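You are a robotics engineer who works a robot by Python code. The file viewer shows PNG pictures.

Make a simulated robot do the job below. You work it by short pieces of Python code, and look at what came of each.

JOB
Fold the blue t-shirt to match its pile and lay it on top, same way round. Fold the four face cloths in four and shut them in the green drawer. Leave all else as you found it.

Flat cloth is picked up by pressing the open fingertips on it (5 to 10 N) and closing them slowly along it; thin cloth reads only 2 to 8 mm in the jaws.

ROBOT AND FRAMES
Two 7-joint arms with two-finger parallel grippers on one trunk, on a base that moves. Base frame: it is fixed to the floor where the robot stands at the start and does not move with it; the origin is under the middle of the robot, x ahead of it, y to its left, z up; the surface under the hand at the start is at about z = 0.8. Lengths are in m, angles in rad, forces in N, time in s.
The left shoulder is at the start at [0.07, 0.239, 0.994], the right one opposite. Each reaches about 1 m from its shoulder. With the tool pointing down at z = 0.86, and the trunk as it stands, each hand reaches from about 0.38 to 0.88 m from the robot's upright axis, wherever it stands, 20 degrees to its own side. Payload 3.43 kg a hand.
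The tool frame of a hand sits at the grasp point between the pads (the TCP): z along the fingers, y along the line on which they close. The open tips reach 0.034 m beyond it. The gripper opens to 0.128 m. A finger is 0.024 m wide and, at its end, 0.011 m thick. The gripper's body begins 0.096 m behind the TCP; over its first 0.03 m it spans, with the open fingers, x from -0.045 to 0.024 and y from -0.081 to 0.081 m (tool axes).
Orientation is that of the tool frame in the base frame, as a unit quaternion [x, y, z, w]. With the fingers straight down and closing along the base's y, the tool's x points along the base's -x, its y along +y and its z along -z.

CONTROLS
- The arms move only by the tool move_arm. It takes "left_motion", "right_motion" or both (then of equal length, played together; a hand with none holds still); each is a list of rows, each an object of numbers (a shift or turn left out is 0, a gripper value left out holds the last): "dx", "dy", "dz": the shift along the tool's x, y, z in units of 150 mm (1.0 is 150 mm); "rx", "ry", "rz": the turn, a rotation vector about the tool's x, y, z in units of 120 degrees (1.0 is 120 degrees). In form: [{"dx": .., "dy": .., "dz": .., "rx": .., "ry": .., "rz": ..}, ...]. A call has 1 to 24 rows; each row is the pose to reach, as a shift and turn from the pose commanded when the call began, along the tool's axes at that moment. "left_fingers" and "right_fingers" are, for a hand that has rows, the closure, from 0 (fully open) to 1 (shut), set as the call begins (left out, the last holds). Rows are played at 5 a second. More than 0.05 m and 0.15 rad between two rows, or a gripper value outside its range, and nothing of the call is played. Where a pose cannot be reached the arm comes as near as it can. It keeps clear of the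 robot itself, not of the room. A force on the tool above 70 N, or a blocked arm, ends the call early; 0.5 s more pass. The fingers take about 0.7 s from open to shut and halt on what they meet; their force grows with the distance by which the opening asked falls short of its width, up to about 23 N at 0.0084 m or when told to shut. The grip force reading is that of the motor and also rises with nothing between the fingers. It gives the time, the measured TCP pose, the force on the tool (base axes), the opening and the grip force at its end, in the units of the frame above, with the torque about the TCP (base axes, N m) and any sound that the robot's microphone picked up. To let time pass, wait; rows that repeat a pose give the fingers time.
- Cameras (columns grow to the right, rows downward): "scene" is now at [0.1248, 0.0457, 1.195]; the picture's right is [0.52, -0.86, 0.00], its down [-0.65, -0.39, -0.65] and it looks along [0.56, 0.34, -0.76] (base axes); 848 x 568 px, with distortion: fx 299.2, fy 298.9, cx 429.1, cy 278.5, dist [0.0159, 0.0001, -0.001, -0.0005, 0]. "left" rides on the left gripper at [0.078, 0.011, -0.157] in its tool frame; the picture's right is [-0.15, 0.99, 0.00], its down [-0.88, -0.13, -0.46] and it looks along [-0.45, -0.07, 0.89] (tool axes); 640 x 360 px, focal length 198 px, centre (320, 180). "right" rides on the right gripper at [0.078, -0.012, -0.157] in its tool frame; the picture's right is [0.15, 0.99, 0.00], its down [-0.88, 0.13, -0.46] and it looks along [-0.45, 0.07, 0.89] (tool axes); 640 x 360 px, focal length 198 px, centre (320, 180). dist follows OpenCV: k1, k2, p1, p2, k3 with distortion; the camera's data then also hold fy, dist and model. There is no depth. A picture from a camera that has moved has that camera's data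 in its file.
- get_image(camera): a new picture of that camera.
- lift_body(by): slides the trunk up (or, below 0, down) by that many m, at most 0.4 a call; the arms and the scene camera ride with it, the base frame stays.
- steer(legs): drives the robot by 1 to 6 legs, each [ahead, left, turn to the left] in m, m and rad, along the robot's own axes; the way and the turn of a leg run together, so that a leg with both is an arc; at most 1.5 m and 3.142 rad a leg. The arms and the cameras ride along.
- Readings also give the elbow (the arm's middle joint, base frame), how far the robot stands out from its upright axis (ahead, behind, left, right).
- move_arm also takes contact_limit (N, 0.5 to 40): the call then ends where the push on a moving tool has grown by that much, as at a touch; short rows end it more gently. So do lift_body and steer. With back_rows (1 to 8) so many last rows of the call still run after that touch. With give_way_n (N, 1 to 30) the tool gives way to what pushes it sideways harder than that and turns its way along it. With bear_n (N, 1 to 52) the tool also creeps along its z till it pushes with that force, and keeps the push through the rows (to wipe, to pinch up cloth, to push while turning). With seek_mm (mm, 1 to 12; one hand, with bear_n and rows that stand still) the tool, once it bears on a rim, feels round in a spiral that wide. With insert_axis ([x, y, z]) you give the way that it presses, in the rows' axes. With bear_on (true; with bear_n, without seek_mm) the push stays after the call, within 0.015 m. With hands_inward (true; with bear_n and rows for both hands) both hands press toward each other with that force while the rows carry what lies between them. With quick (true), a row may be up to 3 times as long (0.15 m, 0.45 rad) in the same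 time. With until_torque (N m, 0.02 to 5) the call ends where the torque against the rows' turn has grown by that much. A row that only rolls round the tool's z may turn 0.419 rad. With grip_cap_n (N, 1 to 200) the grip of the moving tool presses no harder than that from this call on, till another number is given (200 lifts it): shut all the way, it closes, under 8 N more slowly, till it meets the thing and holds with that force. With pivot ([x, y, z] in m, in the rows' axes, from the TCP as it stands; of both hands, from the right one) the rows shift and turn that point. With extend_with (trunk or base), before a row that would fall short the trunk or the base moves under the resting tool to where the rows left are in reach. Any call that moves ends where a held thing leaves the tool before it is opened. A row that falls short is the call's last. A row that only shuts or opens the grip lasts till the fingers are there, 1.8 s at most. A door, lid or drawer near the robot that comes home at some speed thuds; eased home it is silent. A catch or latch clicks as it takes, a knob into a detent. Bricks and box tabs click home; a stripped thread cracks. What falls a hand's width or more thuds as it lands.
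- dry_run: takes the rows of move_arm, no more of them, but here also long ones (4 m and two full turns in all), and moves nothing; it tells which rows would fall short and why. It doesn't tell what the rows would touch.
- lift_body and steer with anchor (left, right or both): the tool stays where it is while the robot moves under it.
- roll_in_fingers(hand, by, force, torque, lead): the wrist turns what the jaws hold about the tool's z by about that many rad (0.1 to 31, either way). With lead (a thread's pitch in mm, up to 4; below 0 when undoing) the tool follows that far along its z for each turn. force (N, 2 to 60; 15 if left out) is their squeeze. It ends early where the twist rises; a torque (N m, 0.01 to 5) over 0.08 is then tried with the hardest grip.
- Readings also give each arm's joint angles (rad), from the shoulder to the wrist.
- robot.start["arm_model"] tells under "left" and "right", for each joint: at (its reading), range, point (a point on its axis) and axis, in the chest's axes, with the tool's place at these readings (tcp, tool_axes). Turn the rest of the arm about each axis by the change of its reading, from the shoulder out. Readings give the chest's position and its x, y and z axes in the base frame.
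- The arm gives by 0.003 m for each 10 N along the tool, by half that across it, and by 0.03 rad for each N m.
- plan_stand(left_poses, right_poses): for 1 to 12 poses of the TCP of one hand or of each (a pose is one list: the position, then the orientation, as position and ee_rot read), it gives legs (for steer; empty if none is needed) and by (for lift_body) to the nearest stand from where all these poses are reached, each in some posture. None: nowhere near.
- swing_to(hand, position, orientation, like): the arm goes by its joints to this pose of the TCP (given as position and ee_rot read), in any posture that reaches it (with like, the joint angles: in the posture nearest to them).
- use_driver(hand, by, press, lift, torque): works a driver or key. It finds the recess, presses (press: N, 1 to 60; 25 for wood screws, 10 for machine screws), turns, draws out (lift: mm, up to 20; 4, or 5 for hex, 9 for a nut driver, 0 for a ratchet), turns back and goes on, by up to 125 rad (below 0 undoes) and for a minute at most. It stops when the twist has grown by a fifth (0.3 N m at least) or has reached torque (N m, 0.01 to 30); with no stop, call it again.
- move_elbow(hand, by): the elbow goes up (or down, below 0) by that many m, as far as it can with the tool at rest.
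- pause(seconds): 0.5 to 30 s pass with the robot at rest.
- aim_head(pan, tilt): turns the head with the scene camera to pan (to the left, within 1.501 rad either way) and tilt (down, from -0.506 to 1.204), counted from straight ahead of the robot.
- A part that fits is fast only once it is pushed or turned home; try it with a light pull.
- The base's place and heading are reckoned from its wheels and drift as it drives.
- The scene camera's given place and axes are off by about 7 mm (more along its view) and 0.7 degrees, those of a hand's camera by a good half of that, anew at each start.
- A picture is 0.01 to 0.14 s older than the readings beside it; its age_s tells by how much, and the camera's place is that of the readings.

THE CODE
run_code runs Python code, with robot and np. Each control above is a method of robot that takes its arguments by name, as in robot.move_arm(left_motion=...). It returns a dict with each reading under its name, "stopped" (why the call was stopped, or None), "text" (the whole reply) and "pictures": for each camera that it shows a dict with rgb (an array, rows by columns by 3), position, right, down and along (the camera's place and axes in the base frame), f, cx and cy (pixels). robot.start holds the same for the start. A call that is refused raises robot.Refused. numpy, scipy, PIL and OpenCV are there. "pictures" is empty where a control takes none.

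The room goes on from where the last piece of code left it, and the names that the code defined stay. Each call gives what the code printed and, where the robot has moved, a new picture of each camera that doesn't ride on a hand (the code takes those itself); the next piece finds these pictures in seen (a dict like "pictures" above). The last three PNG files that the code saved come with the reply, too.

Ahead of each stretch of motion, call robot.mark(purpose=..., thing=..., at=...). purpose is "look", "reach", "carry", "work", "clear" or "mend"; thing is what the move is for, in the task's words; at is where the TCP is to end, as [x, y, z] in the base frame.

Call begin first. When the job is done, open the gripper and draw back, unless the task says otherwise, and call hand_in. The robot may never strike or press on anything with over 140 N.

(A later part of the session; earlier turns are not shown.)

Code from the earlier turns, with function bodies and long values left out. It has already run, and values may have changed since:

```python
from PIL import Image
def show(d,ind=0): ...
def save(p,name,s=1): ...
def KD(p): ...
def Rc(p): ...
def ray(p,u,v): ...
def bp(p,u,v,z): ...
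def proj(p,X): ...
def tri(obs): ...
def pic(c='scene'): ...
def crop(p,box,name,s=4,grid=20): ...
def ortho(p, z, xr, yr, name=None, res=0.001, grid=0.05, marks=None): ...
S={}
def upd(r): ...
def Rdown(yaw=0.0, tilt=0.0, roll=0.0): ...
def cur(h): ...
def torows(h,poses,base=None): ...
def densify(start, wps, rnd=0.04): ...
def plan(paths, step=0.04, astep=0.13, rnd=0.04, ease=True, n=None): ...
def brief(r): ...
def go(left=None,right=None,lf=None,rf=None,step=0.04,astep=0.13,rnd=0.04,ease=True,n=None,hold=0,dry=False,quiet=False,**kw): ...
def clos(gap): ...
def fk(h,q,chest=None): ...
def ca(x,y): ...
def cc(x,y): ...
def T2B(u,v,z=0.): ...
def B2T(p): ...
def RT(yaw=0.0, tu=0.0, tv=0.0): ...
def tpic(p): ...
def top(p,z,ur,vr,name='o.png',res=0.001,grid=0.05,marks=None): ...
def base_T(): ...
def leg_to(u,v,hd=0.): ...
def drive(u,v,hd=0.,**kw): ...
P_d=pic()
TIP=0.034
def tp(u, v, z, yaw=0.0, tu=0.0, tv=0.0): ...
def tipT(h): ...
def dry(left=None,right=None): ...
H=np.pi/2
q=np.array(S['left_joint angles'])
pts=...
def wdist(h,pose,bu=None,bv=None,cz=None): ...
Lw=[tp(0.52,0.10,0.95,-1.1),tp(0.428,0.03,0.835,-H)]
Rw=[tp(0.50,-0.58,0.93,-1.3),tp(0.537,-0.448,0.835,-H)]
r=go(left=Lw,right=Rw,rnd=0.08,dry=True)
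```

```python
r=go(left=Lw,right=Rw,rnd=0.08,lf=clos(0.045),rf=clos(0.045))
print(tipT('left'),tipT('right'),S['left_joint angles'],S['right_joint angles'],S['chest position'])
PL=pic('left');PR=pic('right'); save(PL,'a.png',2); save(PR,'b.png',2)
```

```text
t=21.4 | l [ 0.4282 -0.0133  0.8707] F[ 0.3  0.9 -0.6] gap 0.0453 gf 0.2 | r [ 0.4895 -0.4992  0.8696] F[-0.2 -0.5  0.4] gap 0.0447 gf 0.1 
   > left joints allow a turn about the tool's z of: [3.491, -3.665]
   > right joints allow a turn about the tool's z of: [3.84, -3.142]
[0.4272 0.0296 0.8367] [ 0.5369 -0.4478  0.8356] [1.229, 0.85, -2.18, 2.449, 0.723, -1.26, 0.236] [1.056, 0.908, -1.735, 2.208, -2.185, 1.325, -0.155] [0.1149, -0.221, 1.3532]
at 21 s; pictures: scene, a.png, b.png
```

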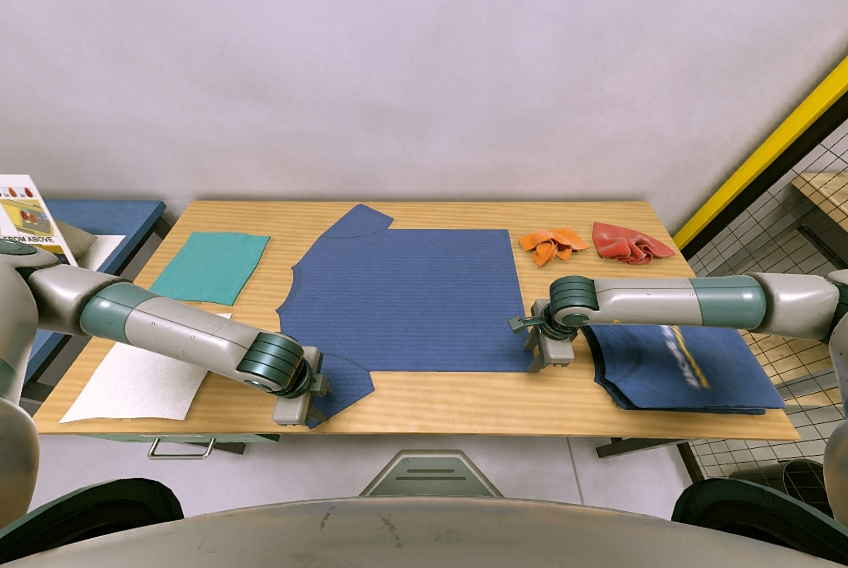

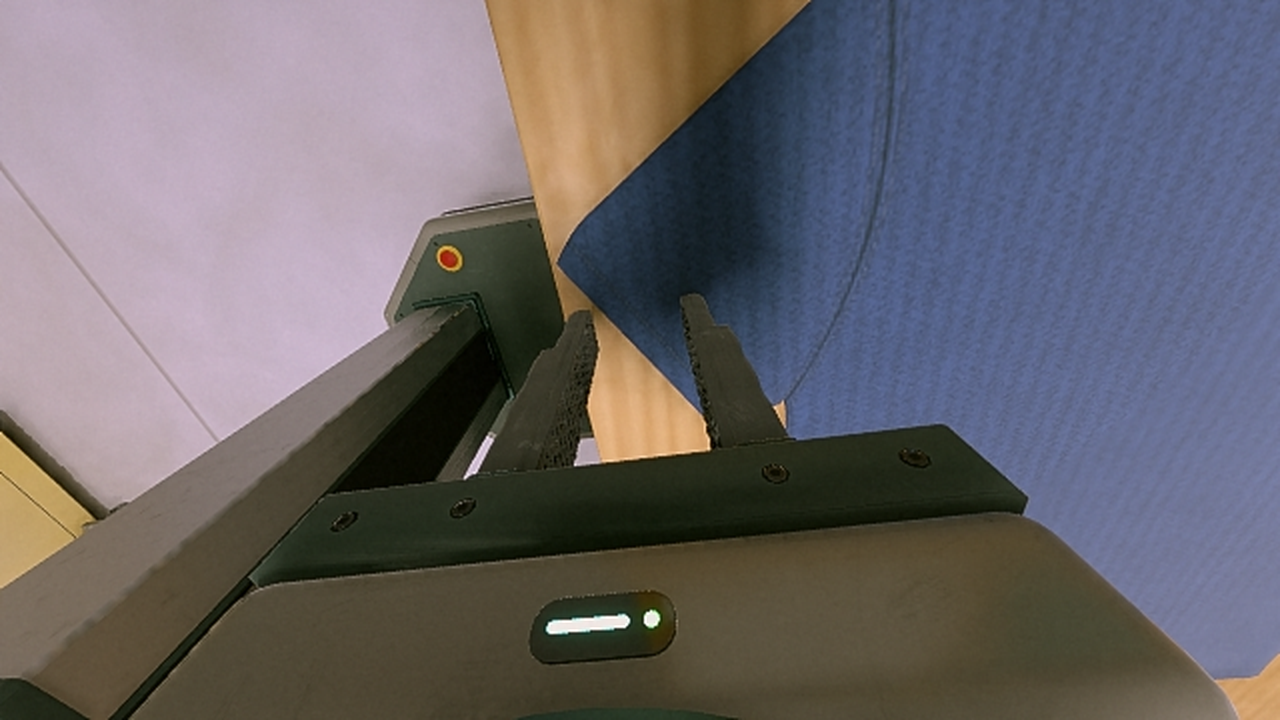

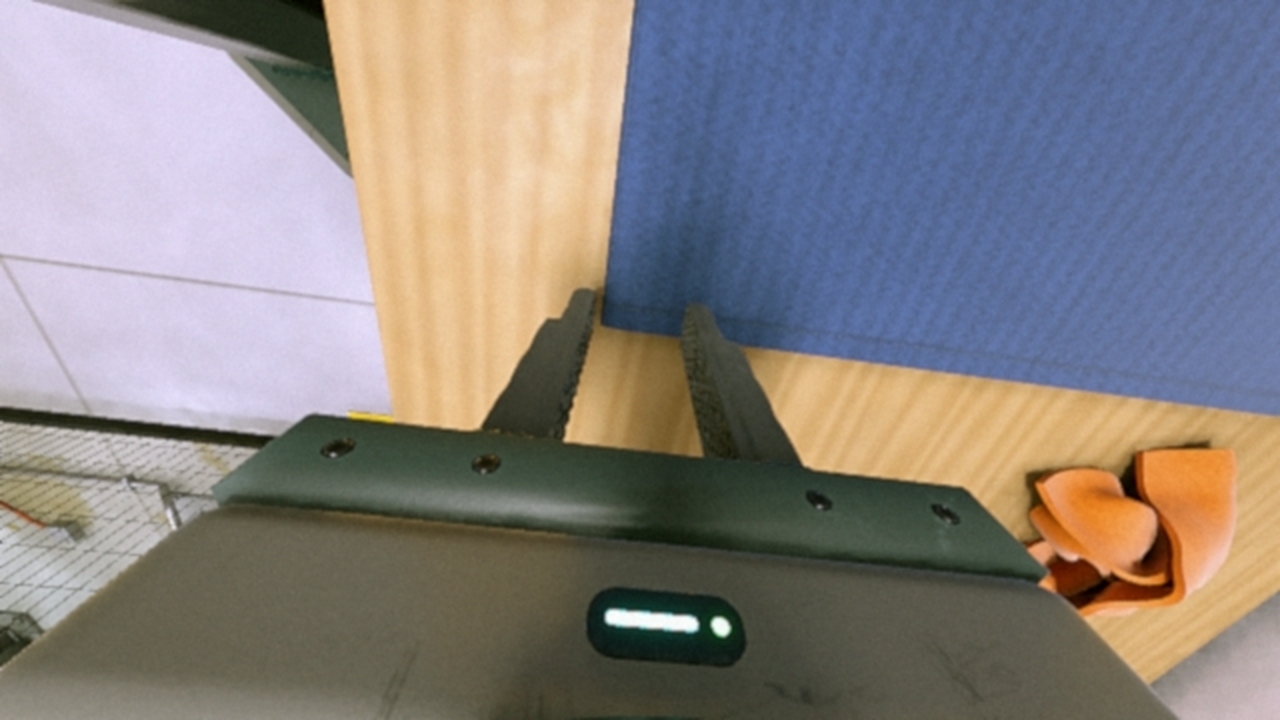

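```python
u0,v0,_=base_T()
for z in(0.15,0.25): print('mast corner',B2T(bp(PL,236,152,z))-[u0,v0,0], B2T(bp(PL,255,200,z))-[u0,v0,0])
print('sleeve tip L',B2T(bp(PL,279,131.5,0.805)), 'tri',B2T(tri([(PL,279,131.5),(P_d,301.5,422.5)])[0]))
print('hem R',B2T(bp(PR,301,162.5,0.805)),'tri',B2T(tri([(PR,301,162.5),(P_d,543.5,362.5)])[0]))
def fing(h,gap=None):
    p,R=cur(h); g=S[h+'_finger_gap'] if gap is None else gap
    return [B2T(p+R.apply([x,s*(g/2+t),TIP])) for s in(-1,1) for x in(-.012,.012) for t in(0,0.011)]
top(PL,0.805,(0.33,0.6),(-0.1,0.2),'a.png',res=0.0004,grid=0.02,marks=fing('left'))
top(PR,0.805,(0.42,0.68),(-0.55,-0.3),'b.png',res=0.0004,grid=0.02,marks=fing('right'))
for h,P in(('left',PL),('right',PR)):
    p,R=cur(h); g=S[h+'_finger_gap']; print(proj(P,[p+R.apply([.012,s*g/2,TIP]) for s in(-1,1)])*2)
```

```text
mast corner [-0.1244  0.0724  0.15  ] [-0.1141 -0.1955  0.15  ]
mast corner [-0.0751  0.1     0.25  ] [-0.066  -0.1374  0.25  ]
sleeve tip L [0.3852 0.0612 0.805 ] tri [0.3814 0.0606 0.7964]
hem R [ 0.516  -0.4614  0.805 ] tri [ 0.5155 -0.4738  0.7871]
[[592.5933 310.6145]
 [681.4839 298.0742]]
[[599.3844 300.3901]
 [686.8    312.6539]]
at 21 s; pictures: a.png, b.png
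```

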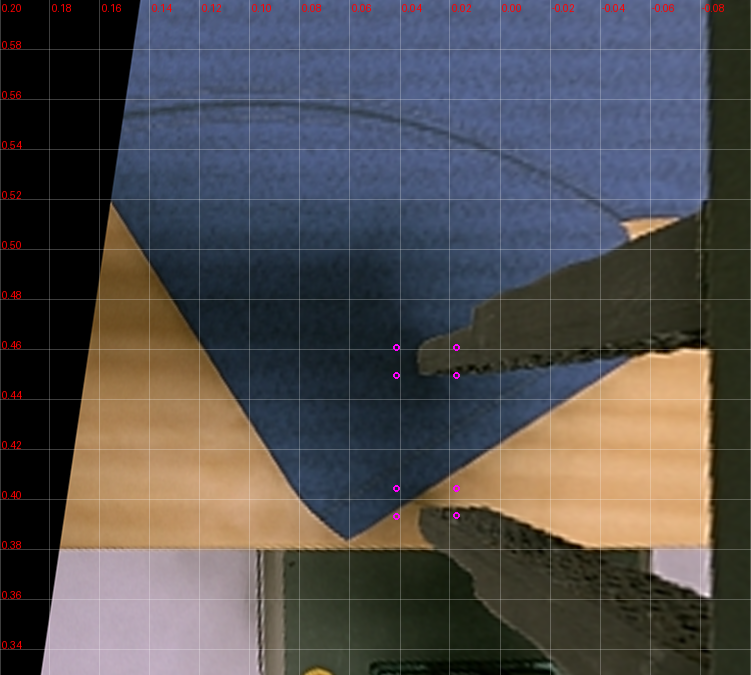

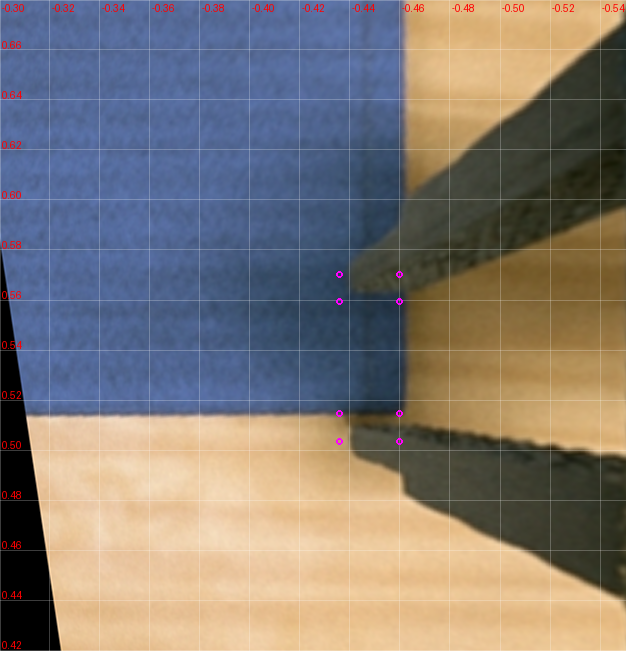

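```python
robot.mark(purpose="reach", thing="blue t-shirt, near sleeve and hem corner", at=list(T2B(0.436,0.034,0.835)))
r=go(left=[tp(0.436,0.034,0.815,-H),tp(0.436,0.034,0.79,-H)],right=[tp(0.547,-0.447,0.815,-H),tp(0.547,-0.447,0.79,-H)],step=0.006,contact_limit=4,ease=False)
print(tipT('left'),tipT('right'))
```

```text
t=23.7 | l [ 0.4371 -0.0104  0.8377] F[-0.3 -0.1  2.5] gap 0.0453 gf 0.1 | r [ 0.4999 -0.5004  0.8374] F[-0.7 -0.4  0.9] gap 0.0447 gf 0.0 
  STOPPED: stopped in row 9 (left hand): the force on the tool changed by as much as was asked; the commanded pose now lies on the row's line, as far along as the tool got
   > left joints allow a turn about the tool's z of: [3.491, -4.014]
   > right joints allow a turn about the tool's z of: [4.014, -3.142]
   > stopped in row 9 (left hand): the force on the tool changed by as much as was asked; the commanded pose now lies on the row's line, as far along as the tool got
[0.436  0.0334 0.8037] [ 0.5474 -0.4479  0.8034]
at 24 s; pictures: scene
```

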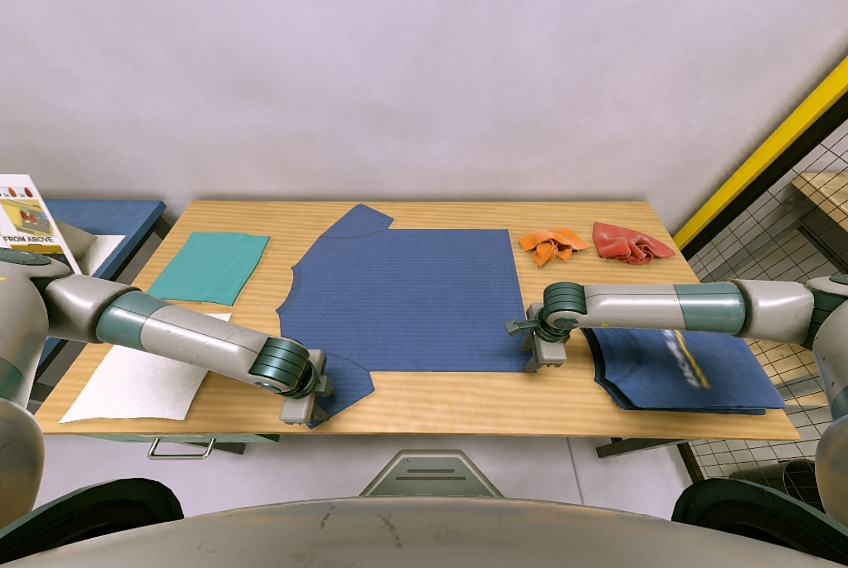

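```python
def still(hands,n,f=None,**kw):
    a={h+'_motion':[dict(dx=0.)]*n for h in hands}
    if f is not None:
        for h in hands: a[h+'_fingers']=float(f[h] if isinstance(f,dict) else f)
    r=upd(robot.move_arm(**a,**kw)); brief(r); return r
BOTH=('left','right')
robot.mark(purpose="work", thing="blue t-shirt, pinch near sleeve and hem corner", at=list(cur('left')[0]))
r=still(BOTH,3,bear_n=7)
PLa=pic('left');PRa=pic('right')
r=still(BOTH,7,f=1.0,bear_n=7,grip_cap_n=7)
print(tipT('left'),tipT('right'))
PL=pic('left');PR=pic('right')
def quad(ps,name,box=(200,60,440,240),s=3):
    ims=[Image.fromarray(np.asarray(p['rgb']).astype(np.uint8)).crop(box) for p in ps]
    w,h=ims[0].size; n=len(ims); o=Image.new('RGB',(w*s*min(n,2),h*s*((n+1)//2)))
    for i,im in enumerate(ims): o.paste(im.resize((w*s,h*s),Image.BICUBIC),((i%2)*w*s,(i//2)*h*s))
    o.save(name)
quad([PLa,PRa,PL,PR],'a.png')
```

```text
t=24.7 | l [ 0.437  -0.0102  0.8372] F[0.  0.5 7.4] gap 0.0453 gf 0.4 | r [ 0.4999 -0.5004  0.8363] F[-0.9 -1.1  7.8] gap 0.0447 gf 0.1 
   > left joints allow a turn about the tool's z of: [3.491, -4.014]
   > right joints allow a turn about the tool's z of: [4.014, -3.142]
t=29.0 | l [ 0.437  -0.01    0.8371] F[1.  0.2 7.3] gap 0.0045 gf 6.4 | r [ 0.5007 -0.4994  0.8365] F[-1.2 -0.3  7.4] gap 0.0051 gf 7.6 
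   > left joints allow a turn about the tool's z of: [3.491, -4.014]
   > right joints allow a turn about the tool's z of: [4.014, -3.142]
[0.4362 0.0336 0.8031] [ 0.5482 -0.4469  0.8025]
at 29 s; pictures: scene, a.png
```

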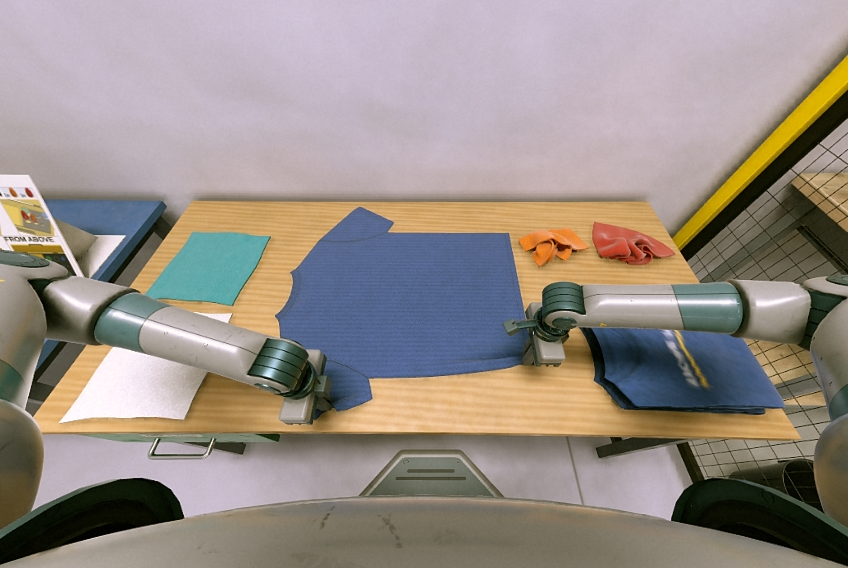

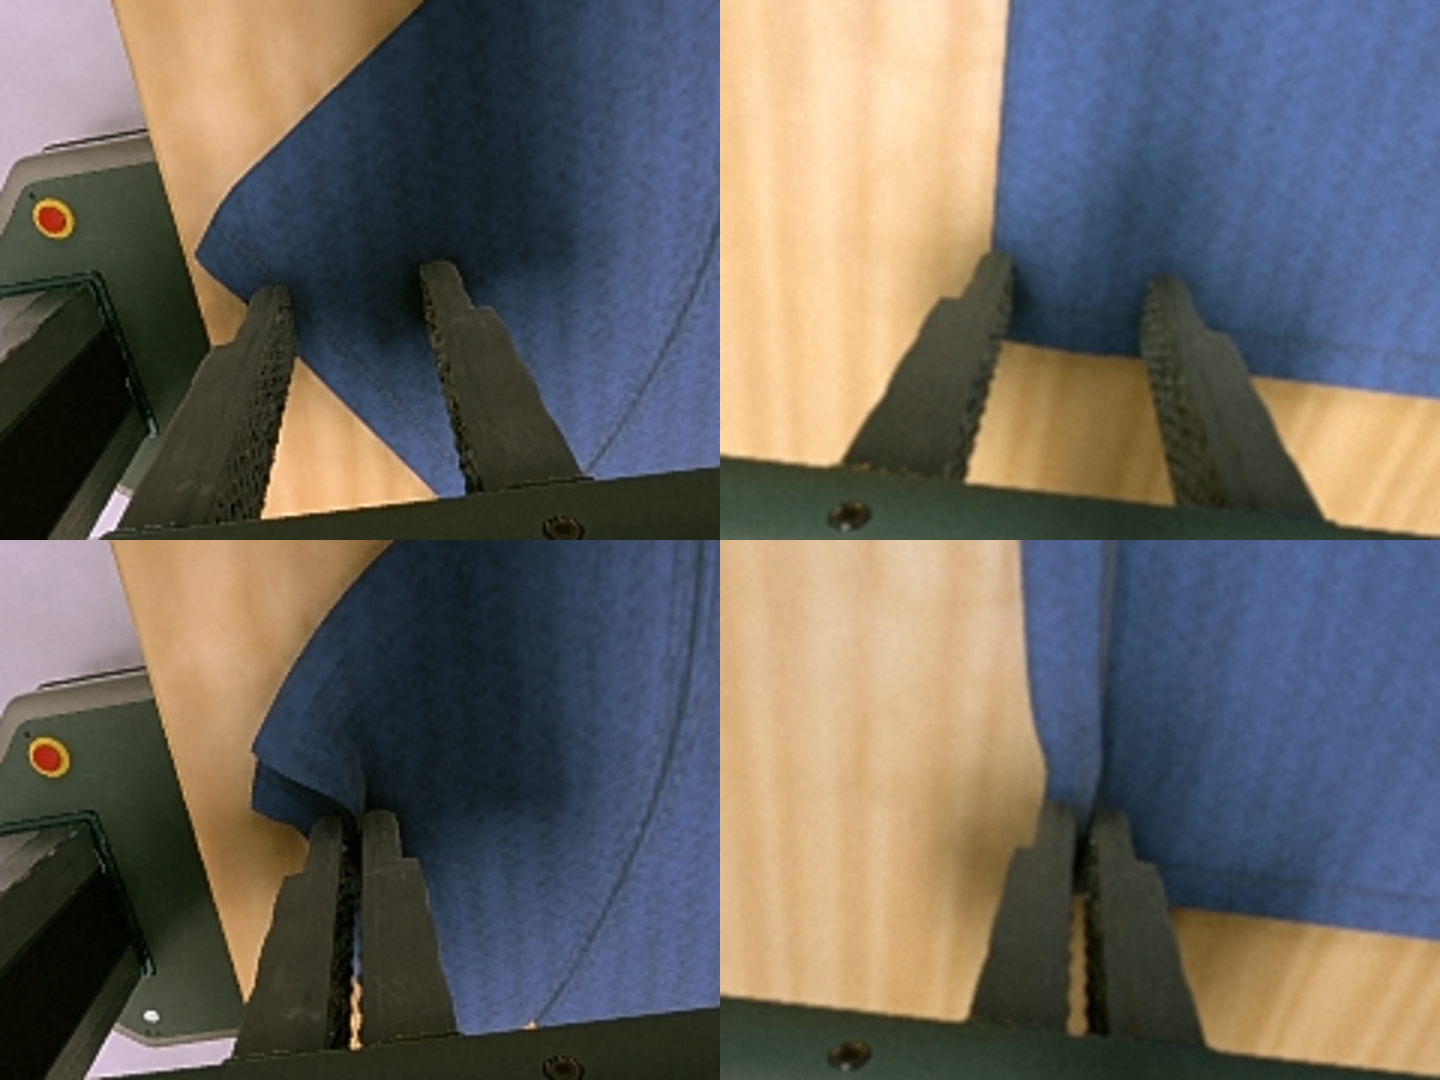

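```python
P=pic(); top(P,0.804,(0.33,1.18),(-0.6,0.35),'o.png')
```

```text
at 29 s; pictures: o.png
```

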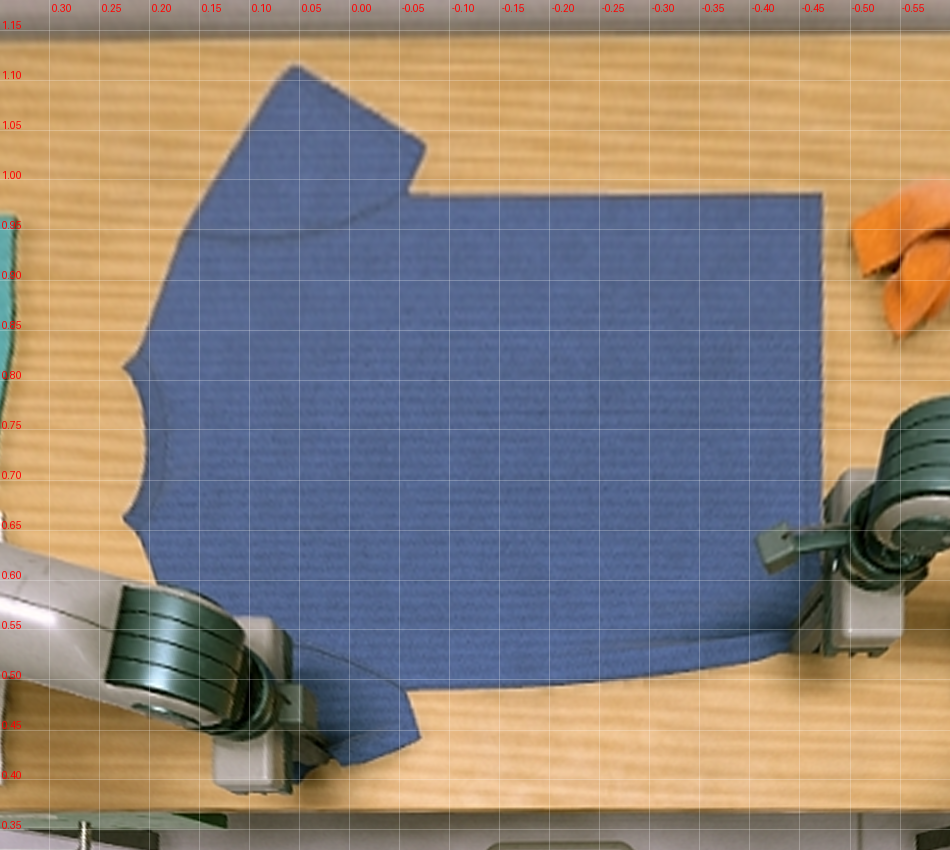

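```python
F=0.606; Z=0.803
robot.mark(purpose="work", thing="blue t-shirt, fold the near side in", at=list(T2B(F+0.165,0.034,0.86)))
tl=[0,-0.1,-0.28,-0.4]
Lw=[tp(F+a,0.034,Z+h,-H,t) for (a,h),t in zip([(-0.115,0.085),(0.02,0.15),(0.12,0.10),(0.165,0.022)],tl)]
Rw=[tp(F+a,-0.447,Z+h,-H,t) for (a,h),t in zip([(-0.037,0.032),(0.012,0.06),(0.045,0.048),(0.056,0.02)],tl)]
r=go(left=Lw,right=Rw,step=0.025,rnd=0.06,lf=1,rf=1,grip_cap_n=200)
print(tipT('left'),tipT('right'))
PL=pic('left');PR=pic('right'); save(PL,'a.png',2); save(PR,'b.png',2)
P=pic(); top(P,0.808,(0.33,1.18),(-0.6,0.35),'o.png')
```

```text
t=33.7 | l [ 0.7845 -0.0459  0.8523] F[-0.5  0.3  0.3] gap 0.0042 gf 4.9 | r [ 0.6267 -0.5132  0.8511] F[-0.3 -0.2  0.7] gap 0.0042 gf 23.1 
   > left joints allow a turn about the tool's z of: [1.745, -4.189]
   > right joints allow a turn about the tool's z of: [3.665, -2.094]
[0.7717 0.0328 0.8211] [ 0.6615 -0.4481  0.8198]
at 34 s; pictures: scene, a.png, b.png, o.png
```

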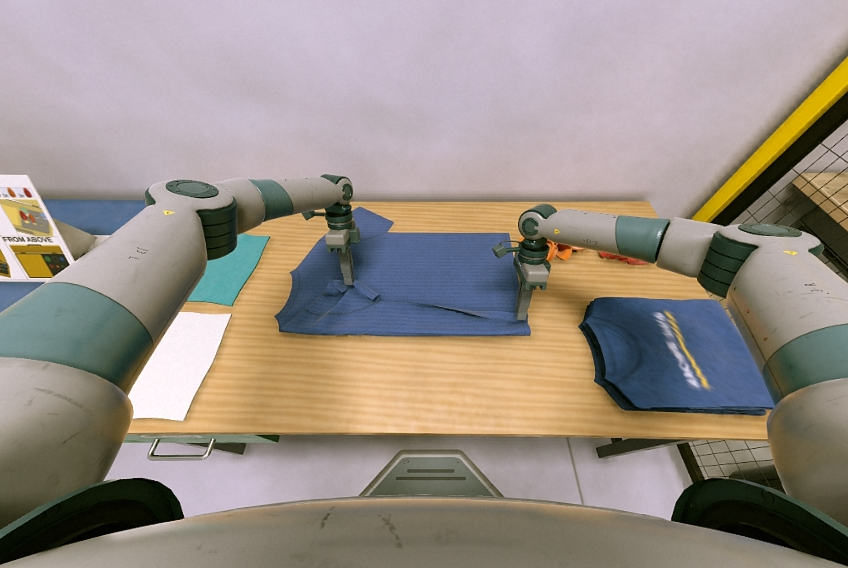

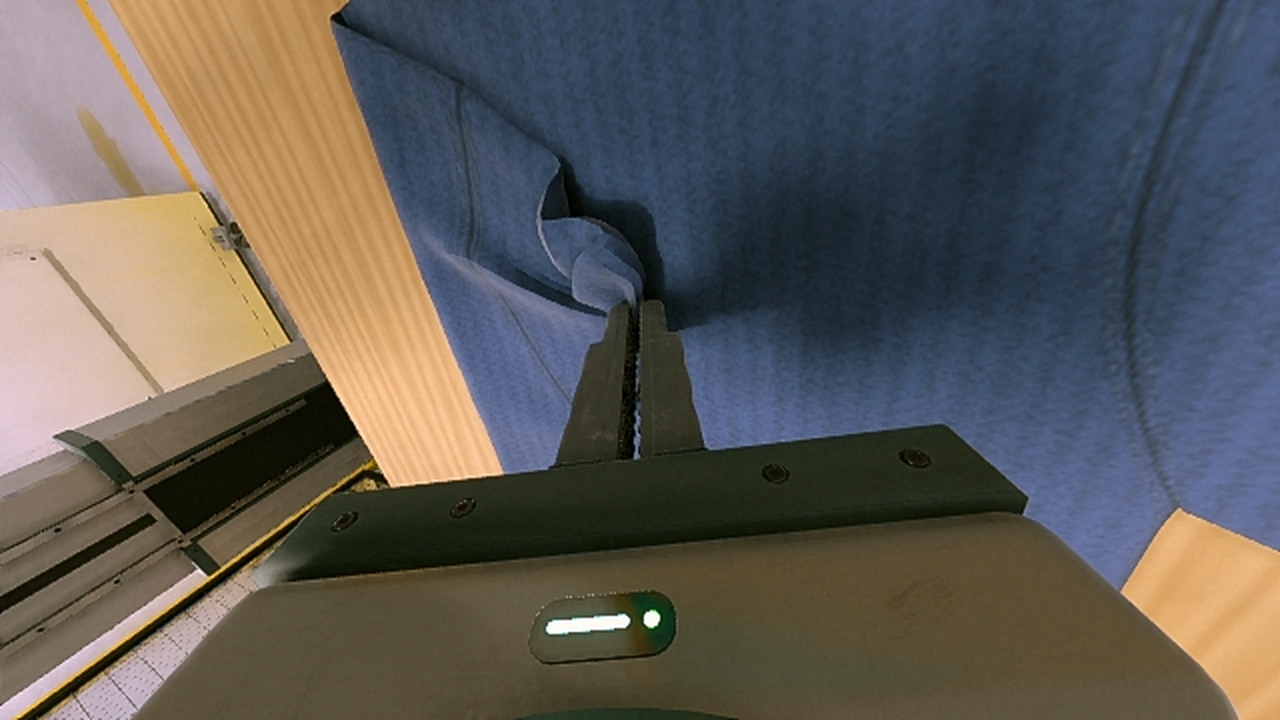

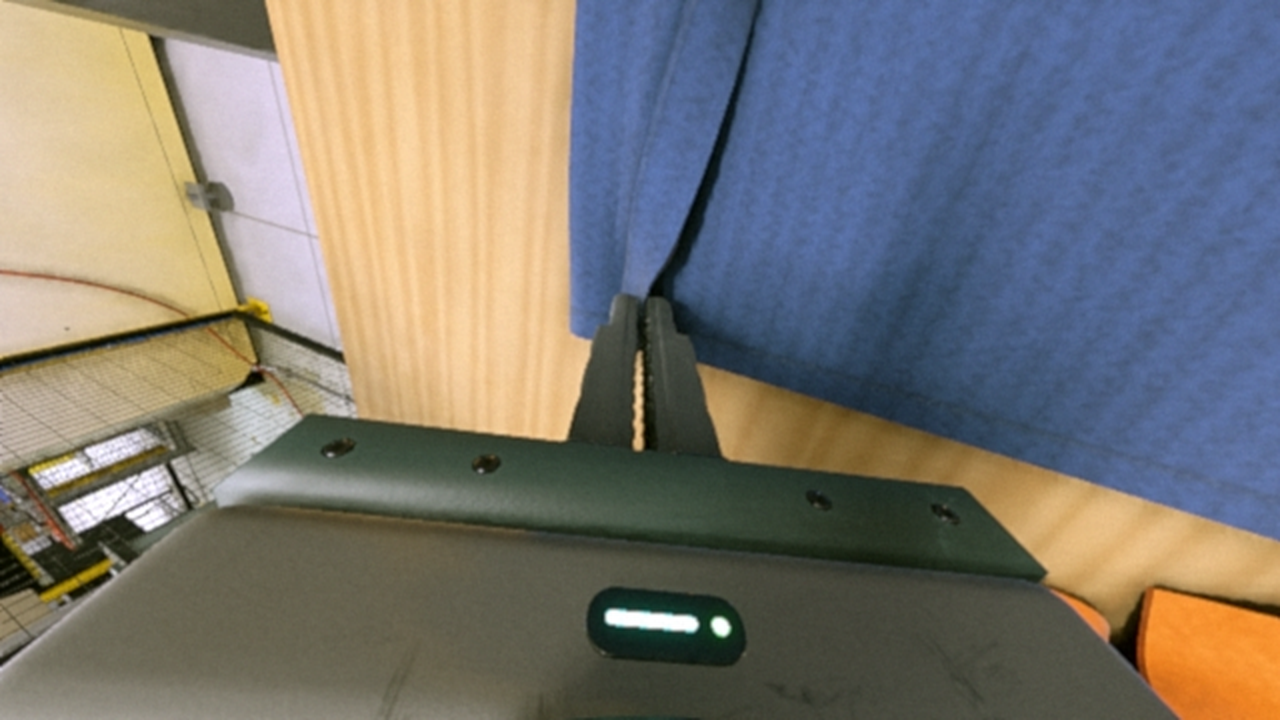

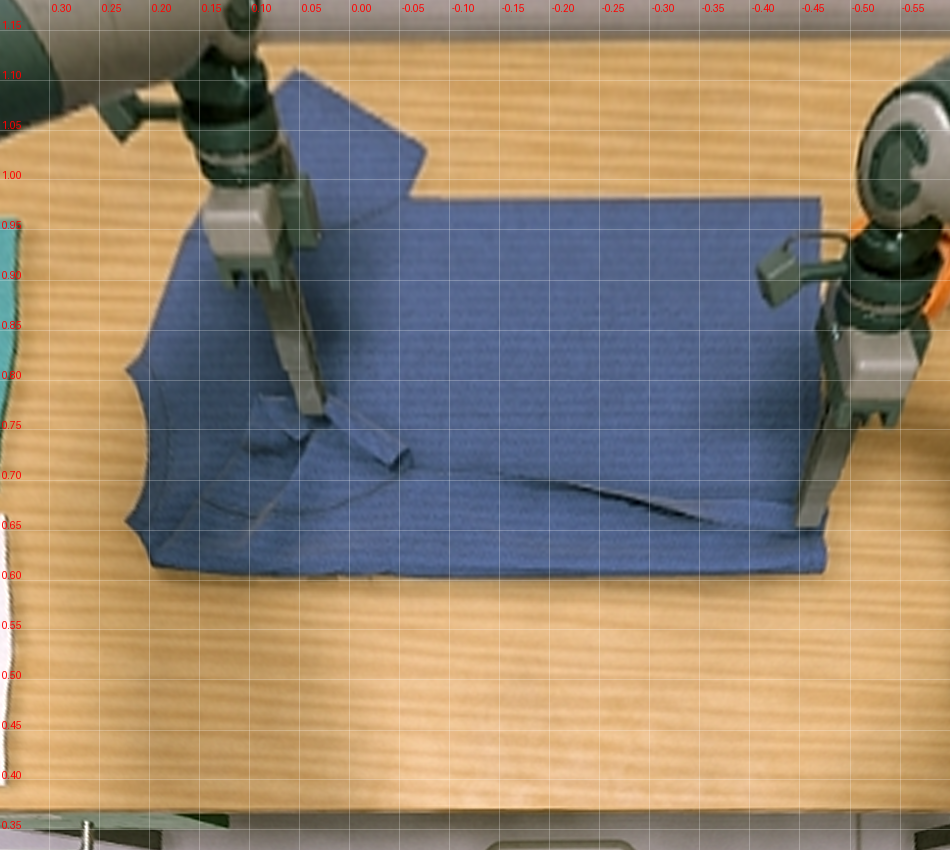

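```python
robot.mark(purpose="clear", thing="blue t-shirt, near side", at=list(T2B(0.81,0.034,0.90)))
r=go(left=[tp(0.772,0.034,0.826,-H,-0.3)],right=[tp(0.663,-0.447,0.825,-H,-0.3)],n=2,lf=clos(0.06),rf=clos(0.06))
PLa=pic('left');PRa=pic('right')
r=go(left=[tp(0.80,0.034,0.818,-H,-0.05),tp(0.87,0.034,0.822,-H,0.1)],right=[tp(0.69,-0.447,0.817,-H,-0.05),tp(0.76,-0.447,0.82,-H,0.1)],step=0.02,dry=True)
quad([PLa,PRa],'a.png',box=(200,20,440,240))
P=pic(); top(P,0.808,(0.55,0.95),(-0.55,0.3),'o.png',res=0.0006)
```

```text
t=35.4 | l [ 0.7811 -0.0437  0.859 ] F[-0.2  0.2 -0.1] gap 0.0606 gf 0.1 | r [ 0.6249 -0.5113  0.8577] F[-0.1 -0.6 -0.1] gap 0.0597 gf 0.2 
   > left joints allow a turn about the tool's z of: [1.92, -4.189]
   > right joints allow a turn about the tool's z of: [3.665, -2.269]
dry 7 rows: every row is in reach
at 36 s; pictures: scene, a.png, o.png
```

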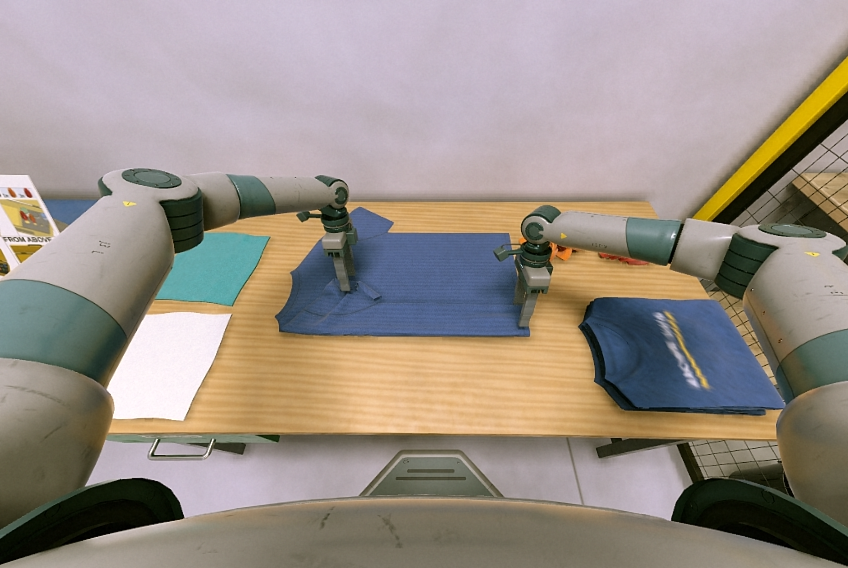

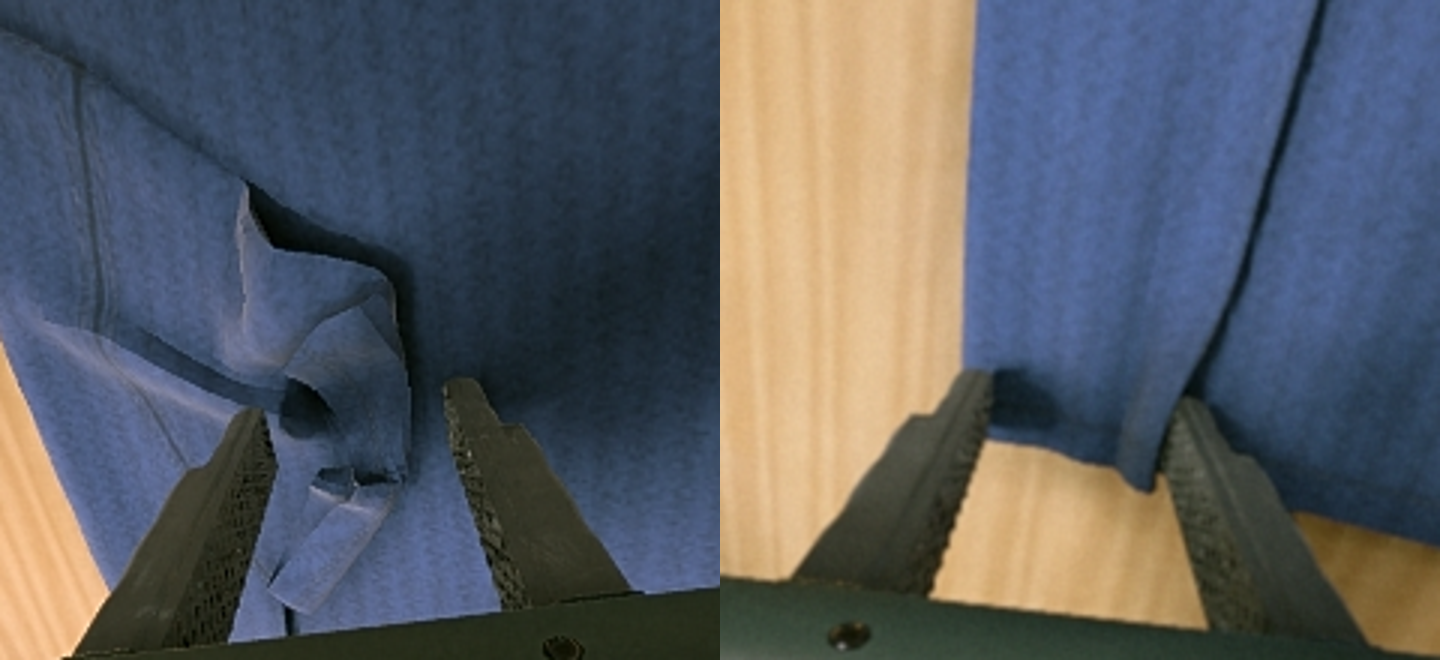

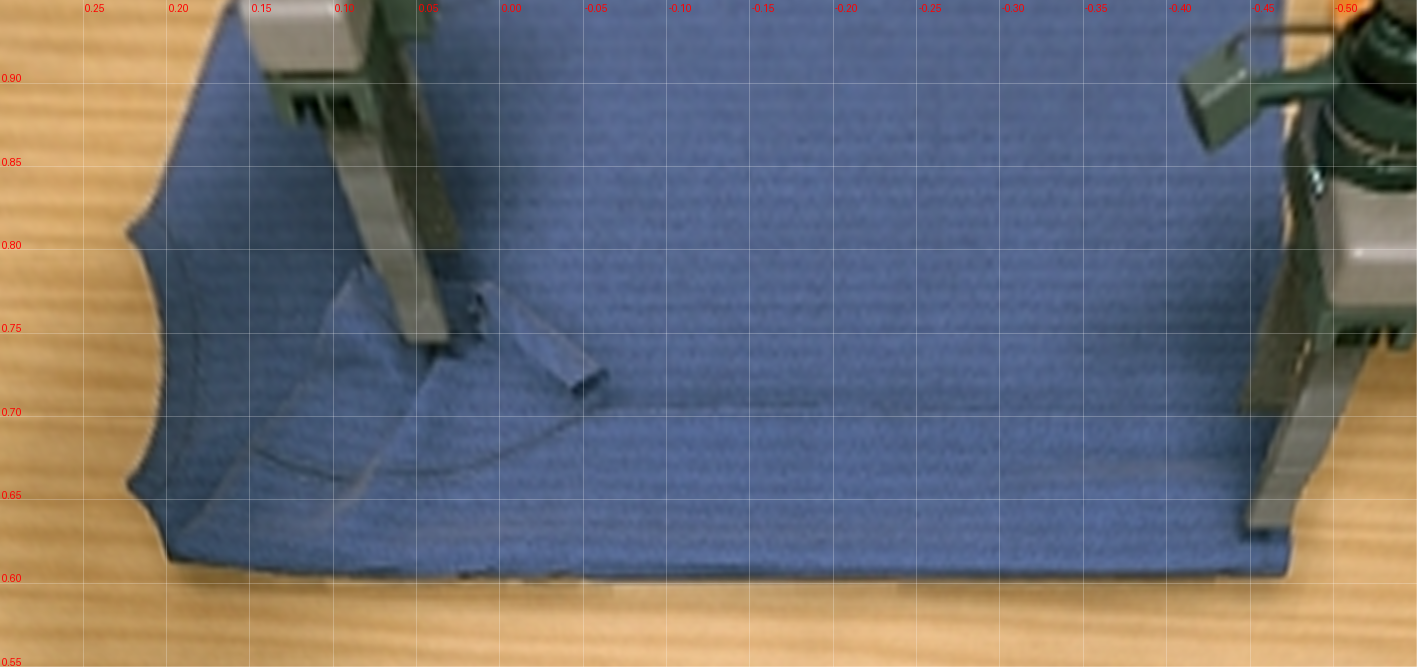

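```python
robot.mark(purpose="work", thing="blue t-shirt, brush the near cuff flat", at=list(T2B(0.88,0.04,0.87)))
r=go(left=[tp(0.768,0.04,0.816,-H,0.05),tp(0.86,0.045,0.819,-H,0.15),tp(0.89,0.045,0.87,-H,0.2)],right=[tp(0.68,-0.447,0.828,-H,-0.15),tp(0.73,-0.447,0.85,-H,0.0),tp(0.80,-0.447,0.88,-H,0.0)],step=0.018,rnd=0.015)
PLa=pic('left');PRa=pic('right')
save(PLa,'a.png',2)
P=pic(); top(P,0.808,(0.55,1.15),(-0.55,0.3),'o.png',res=0.0006)
```

```text
t=38.8 | l [ 0.8834 -0.0438  0.9028] F[-0.4  0.1 -0.3] gap 0.0606 gf 0.1 | r [ 0.7515 -0.5247  0.914 ] F[-0.9 -0.2 -0.2] gap 0.0597 gf 0.1 
   > left joints allow a turn about the tool's z of: [2.094, -3.84]
   > right joints allow a turn about the tool's z of: [3.84, -2.269]
at 39 s; pictures: scene, a.png, o.png
```

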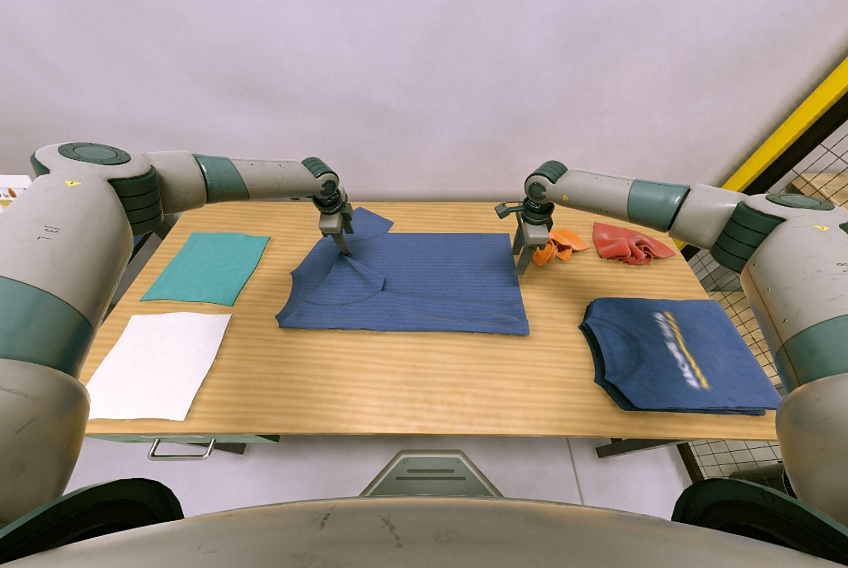

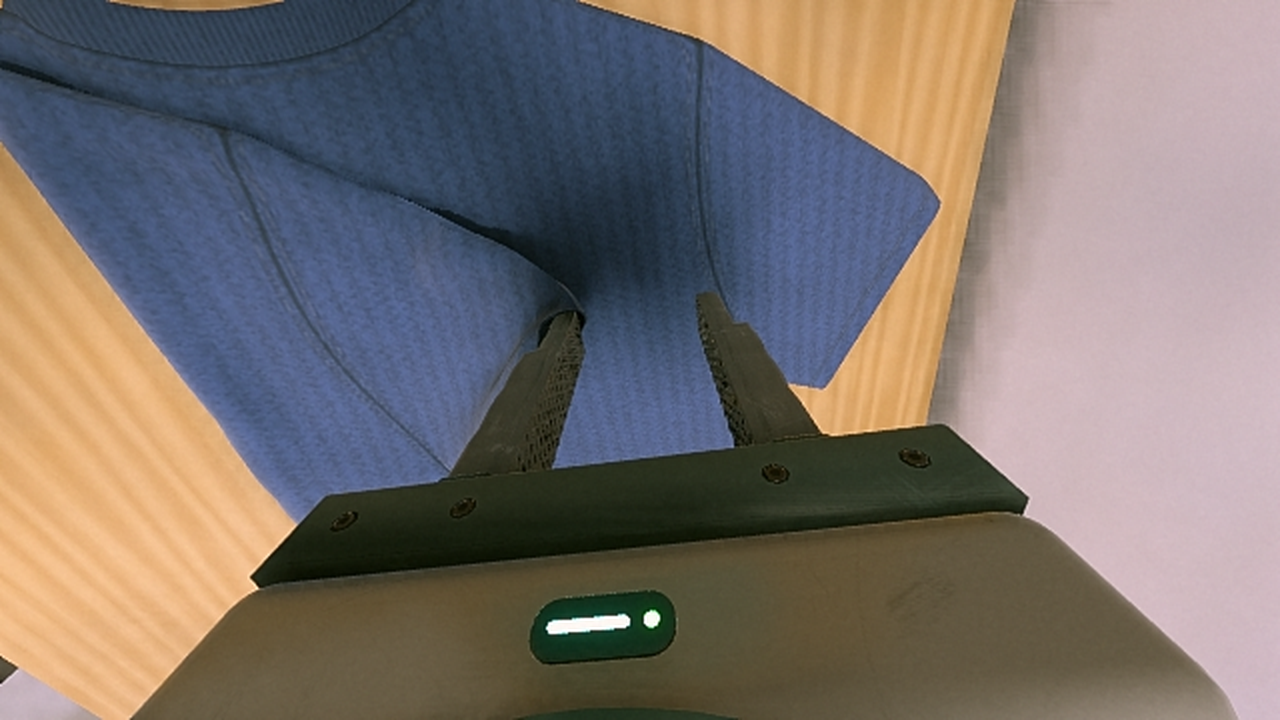

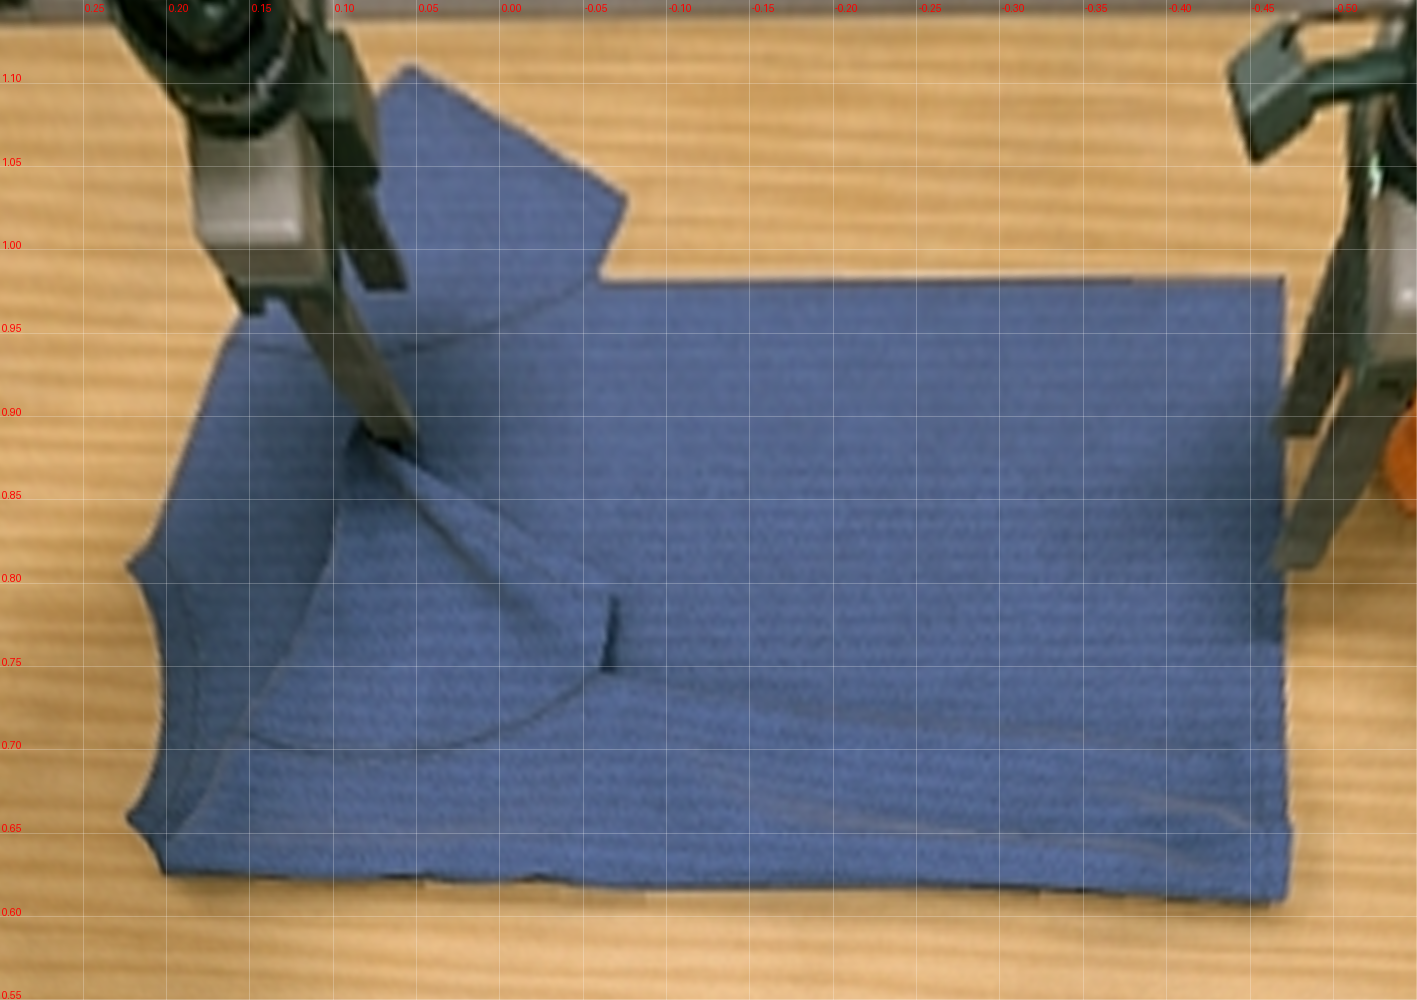

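```python
crop(PLa,(220,100,380,220),'a.png',8,grid=0); crop(P,(290,215,410,310),'b.png',10,grid=0)
print(tipT('left'))
print(B2T(tri([(PLa,291,157),(P,345.5,254)])[0]))
```

```text
[0.8901 0.0446 0.8695]
[0.8598 0.0514 0.8422]
at 39 s; pictures: a.png, b.png
```

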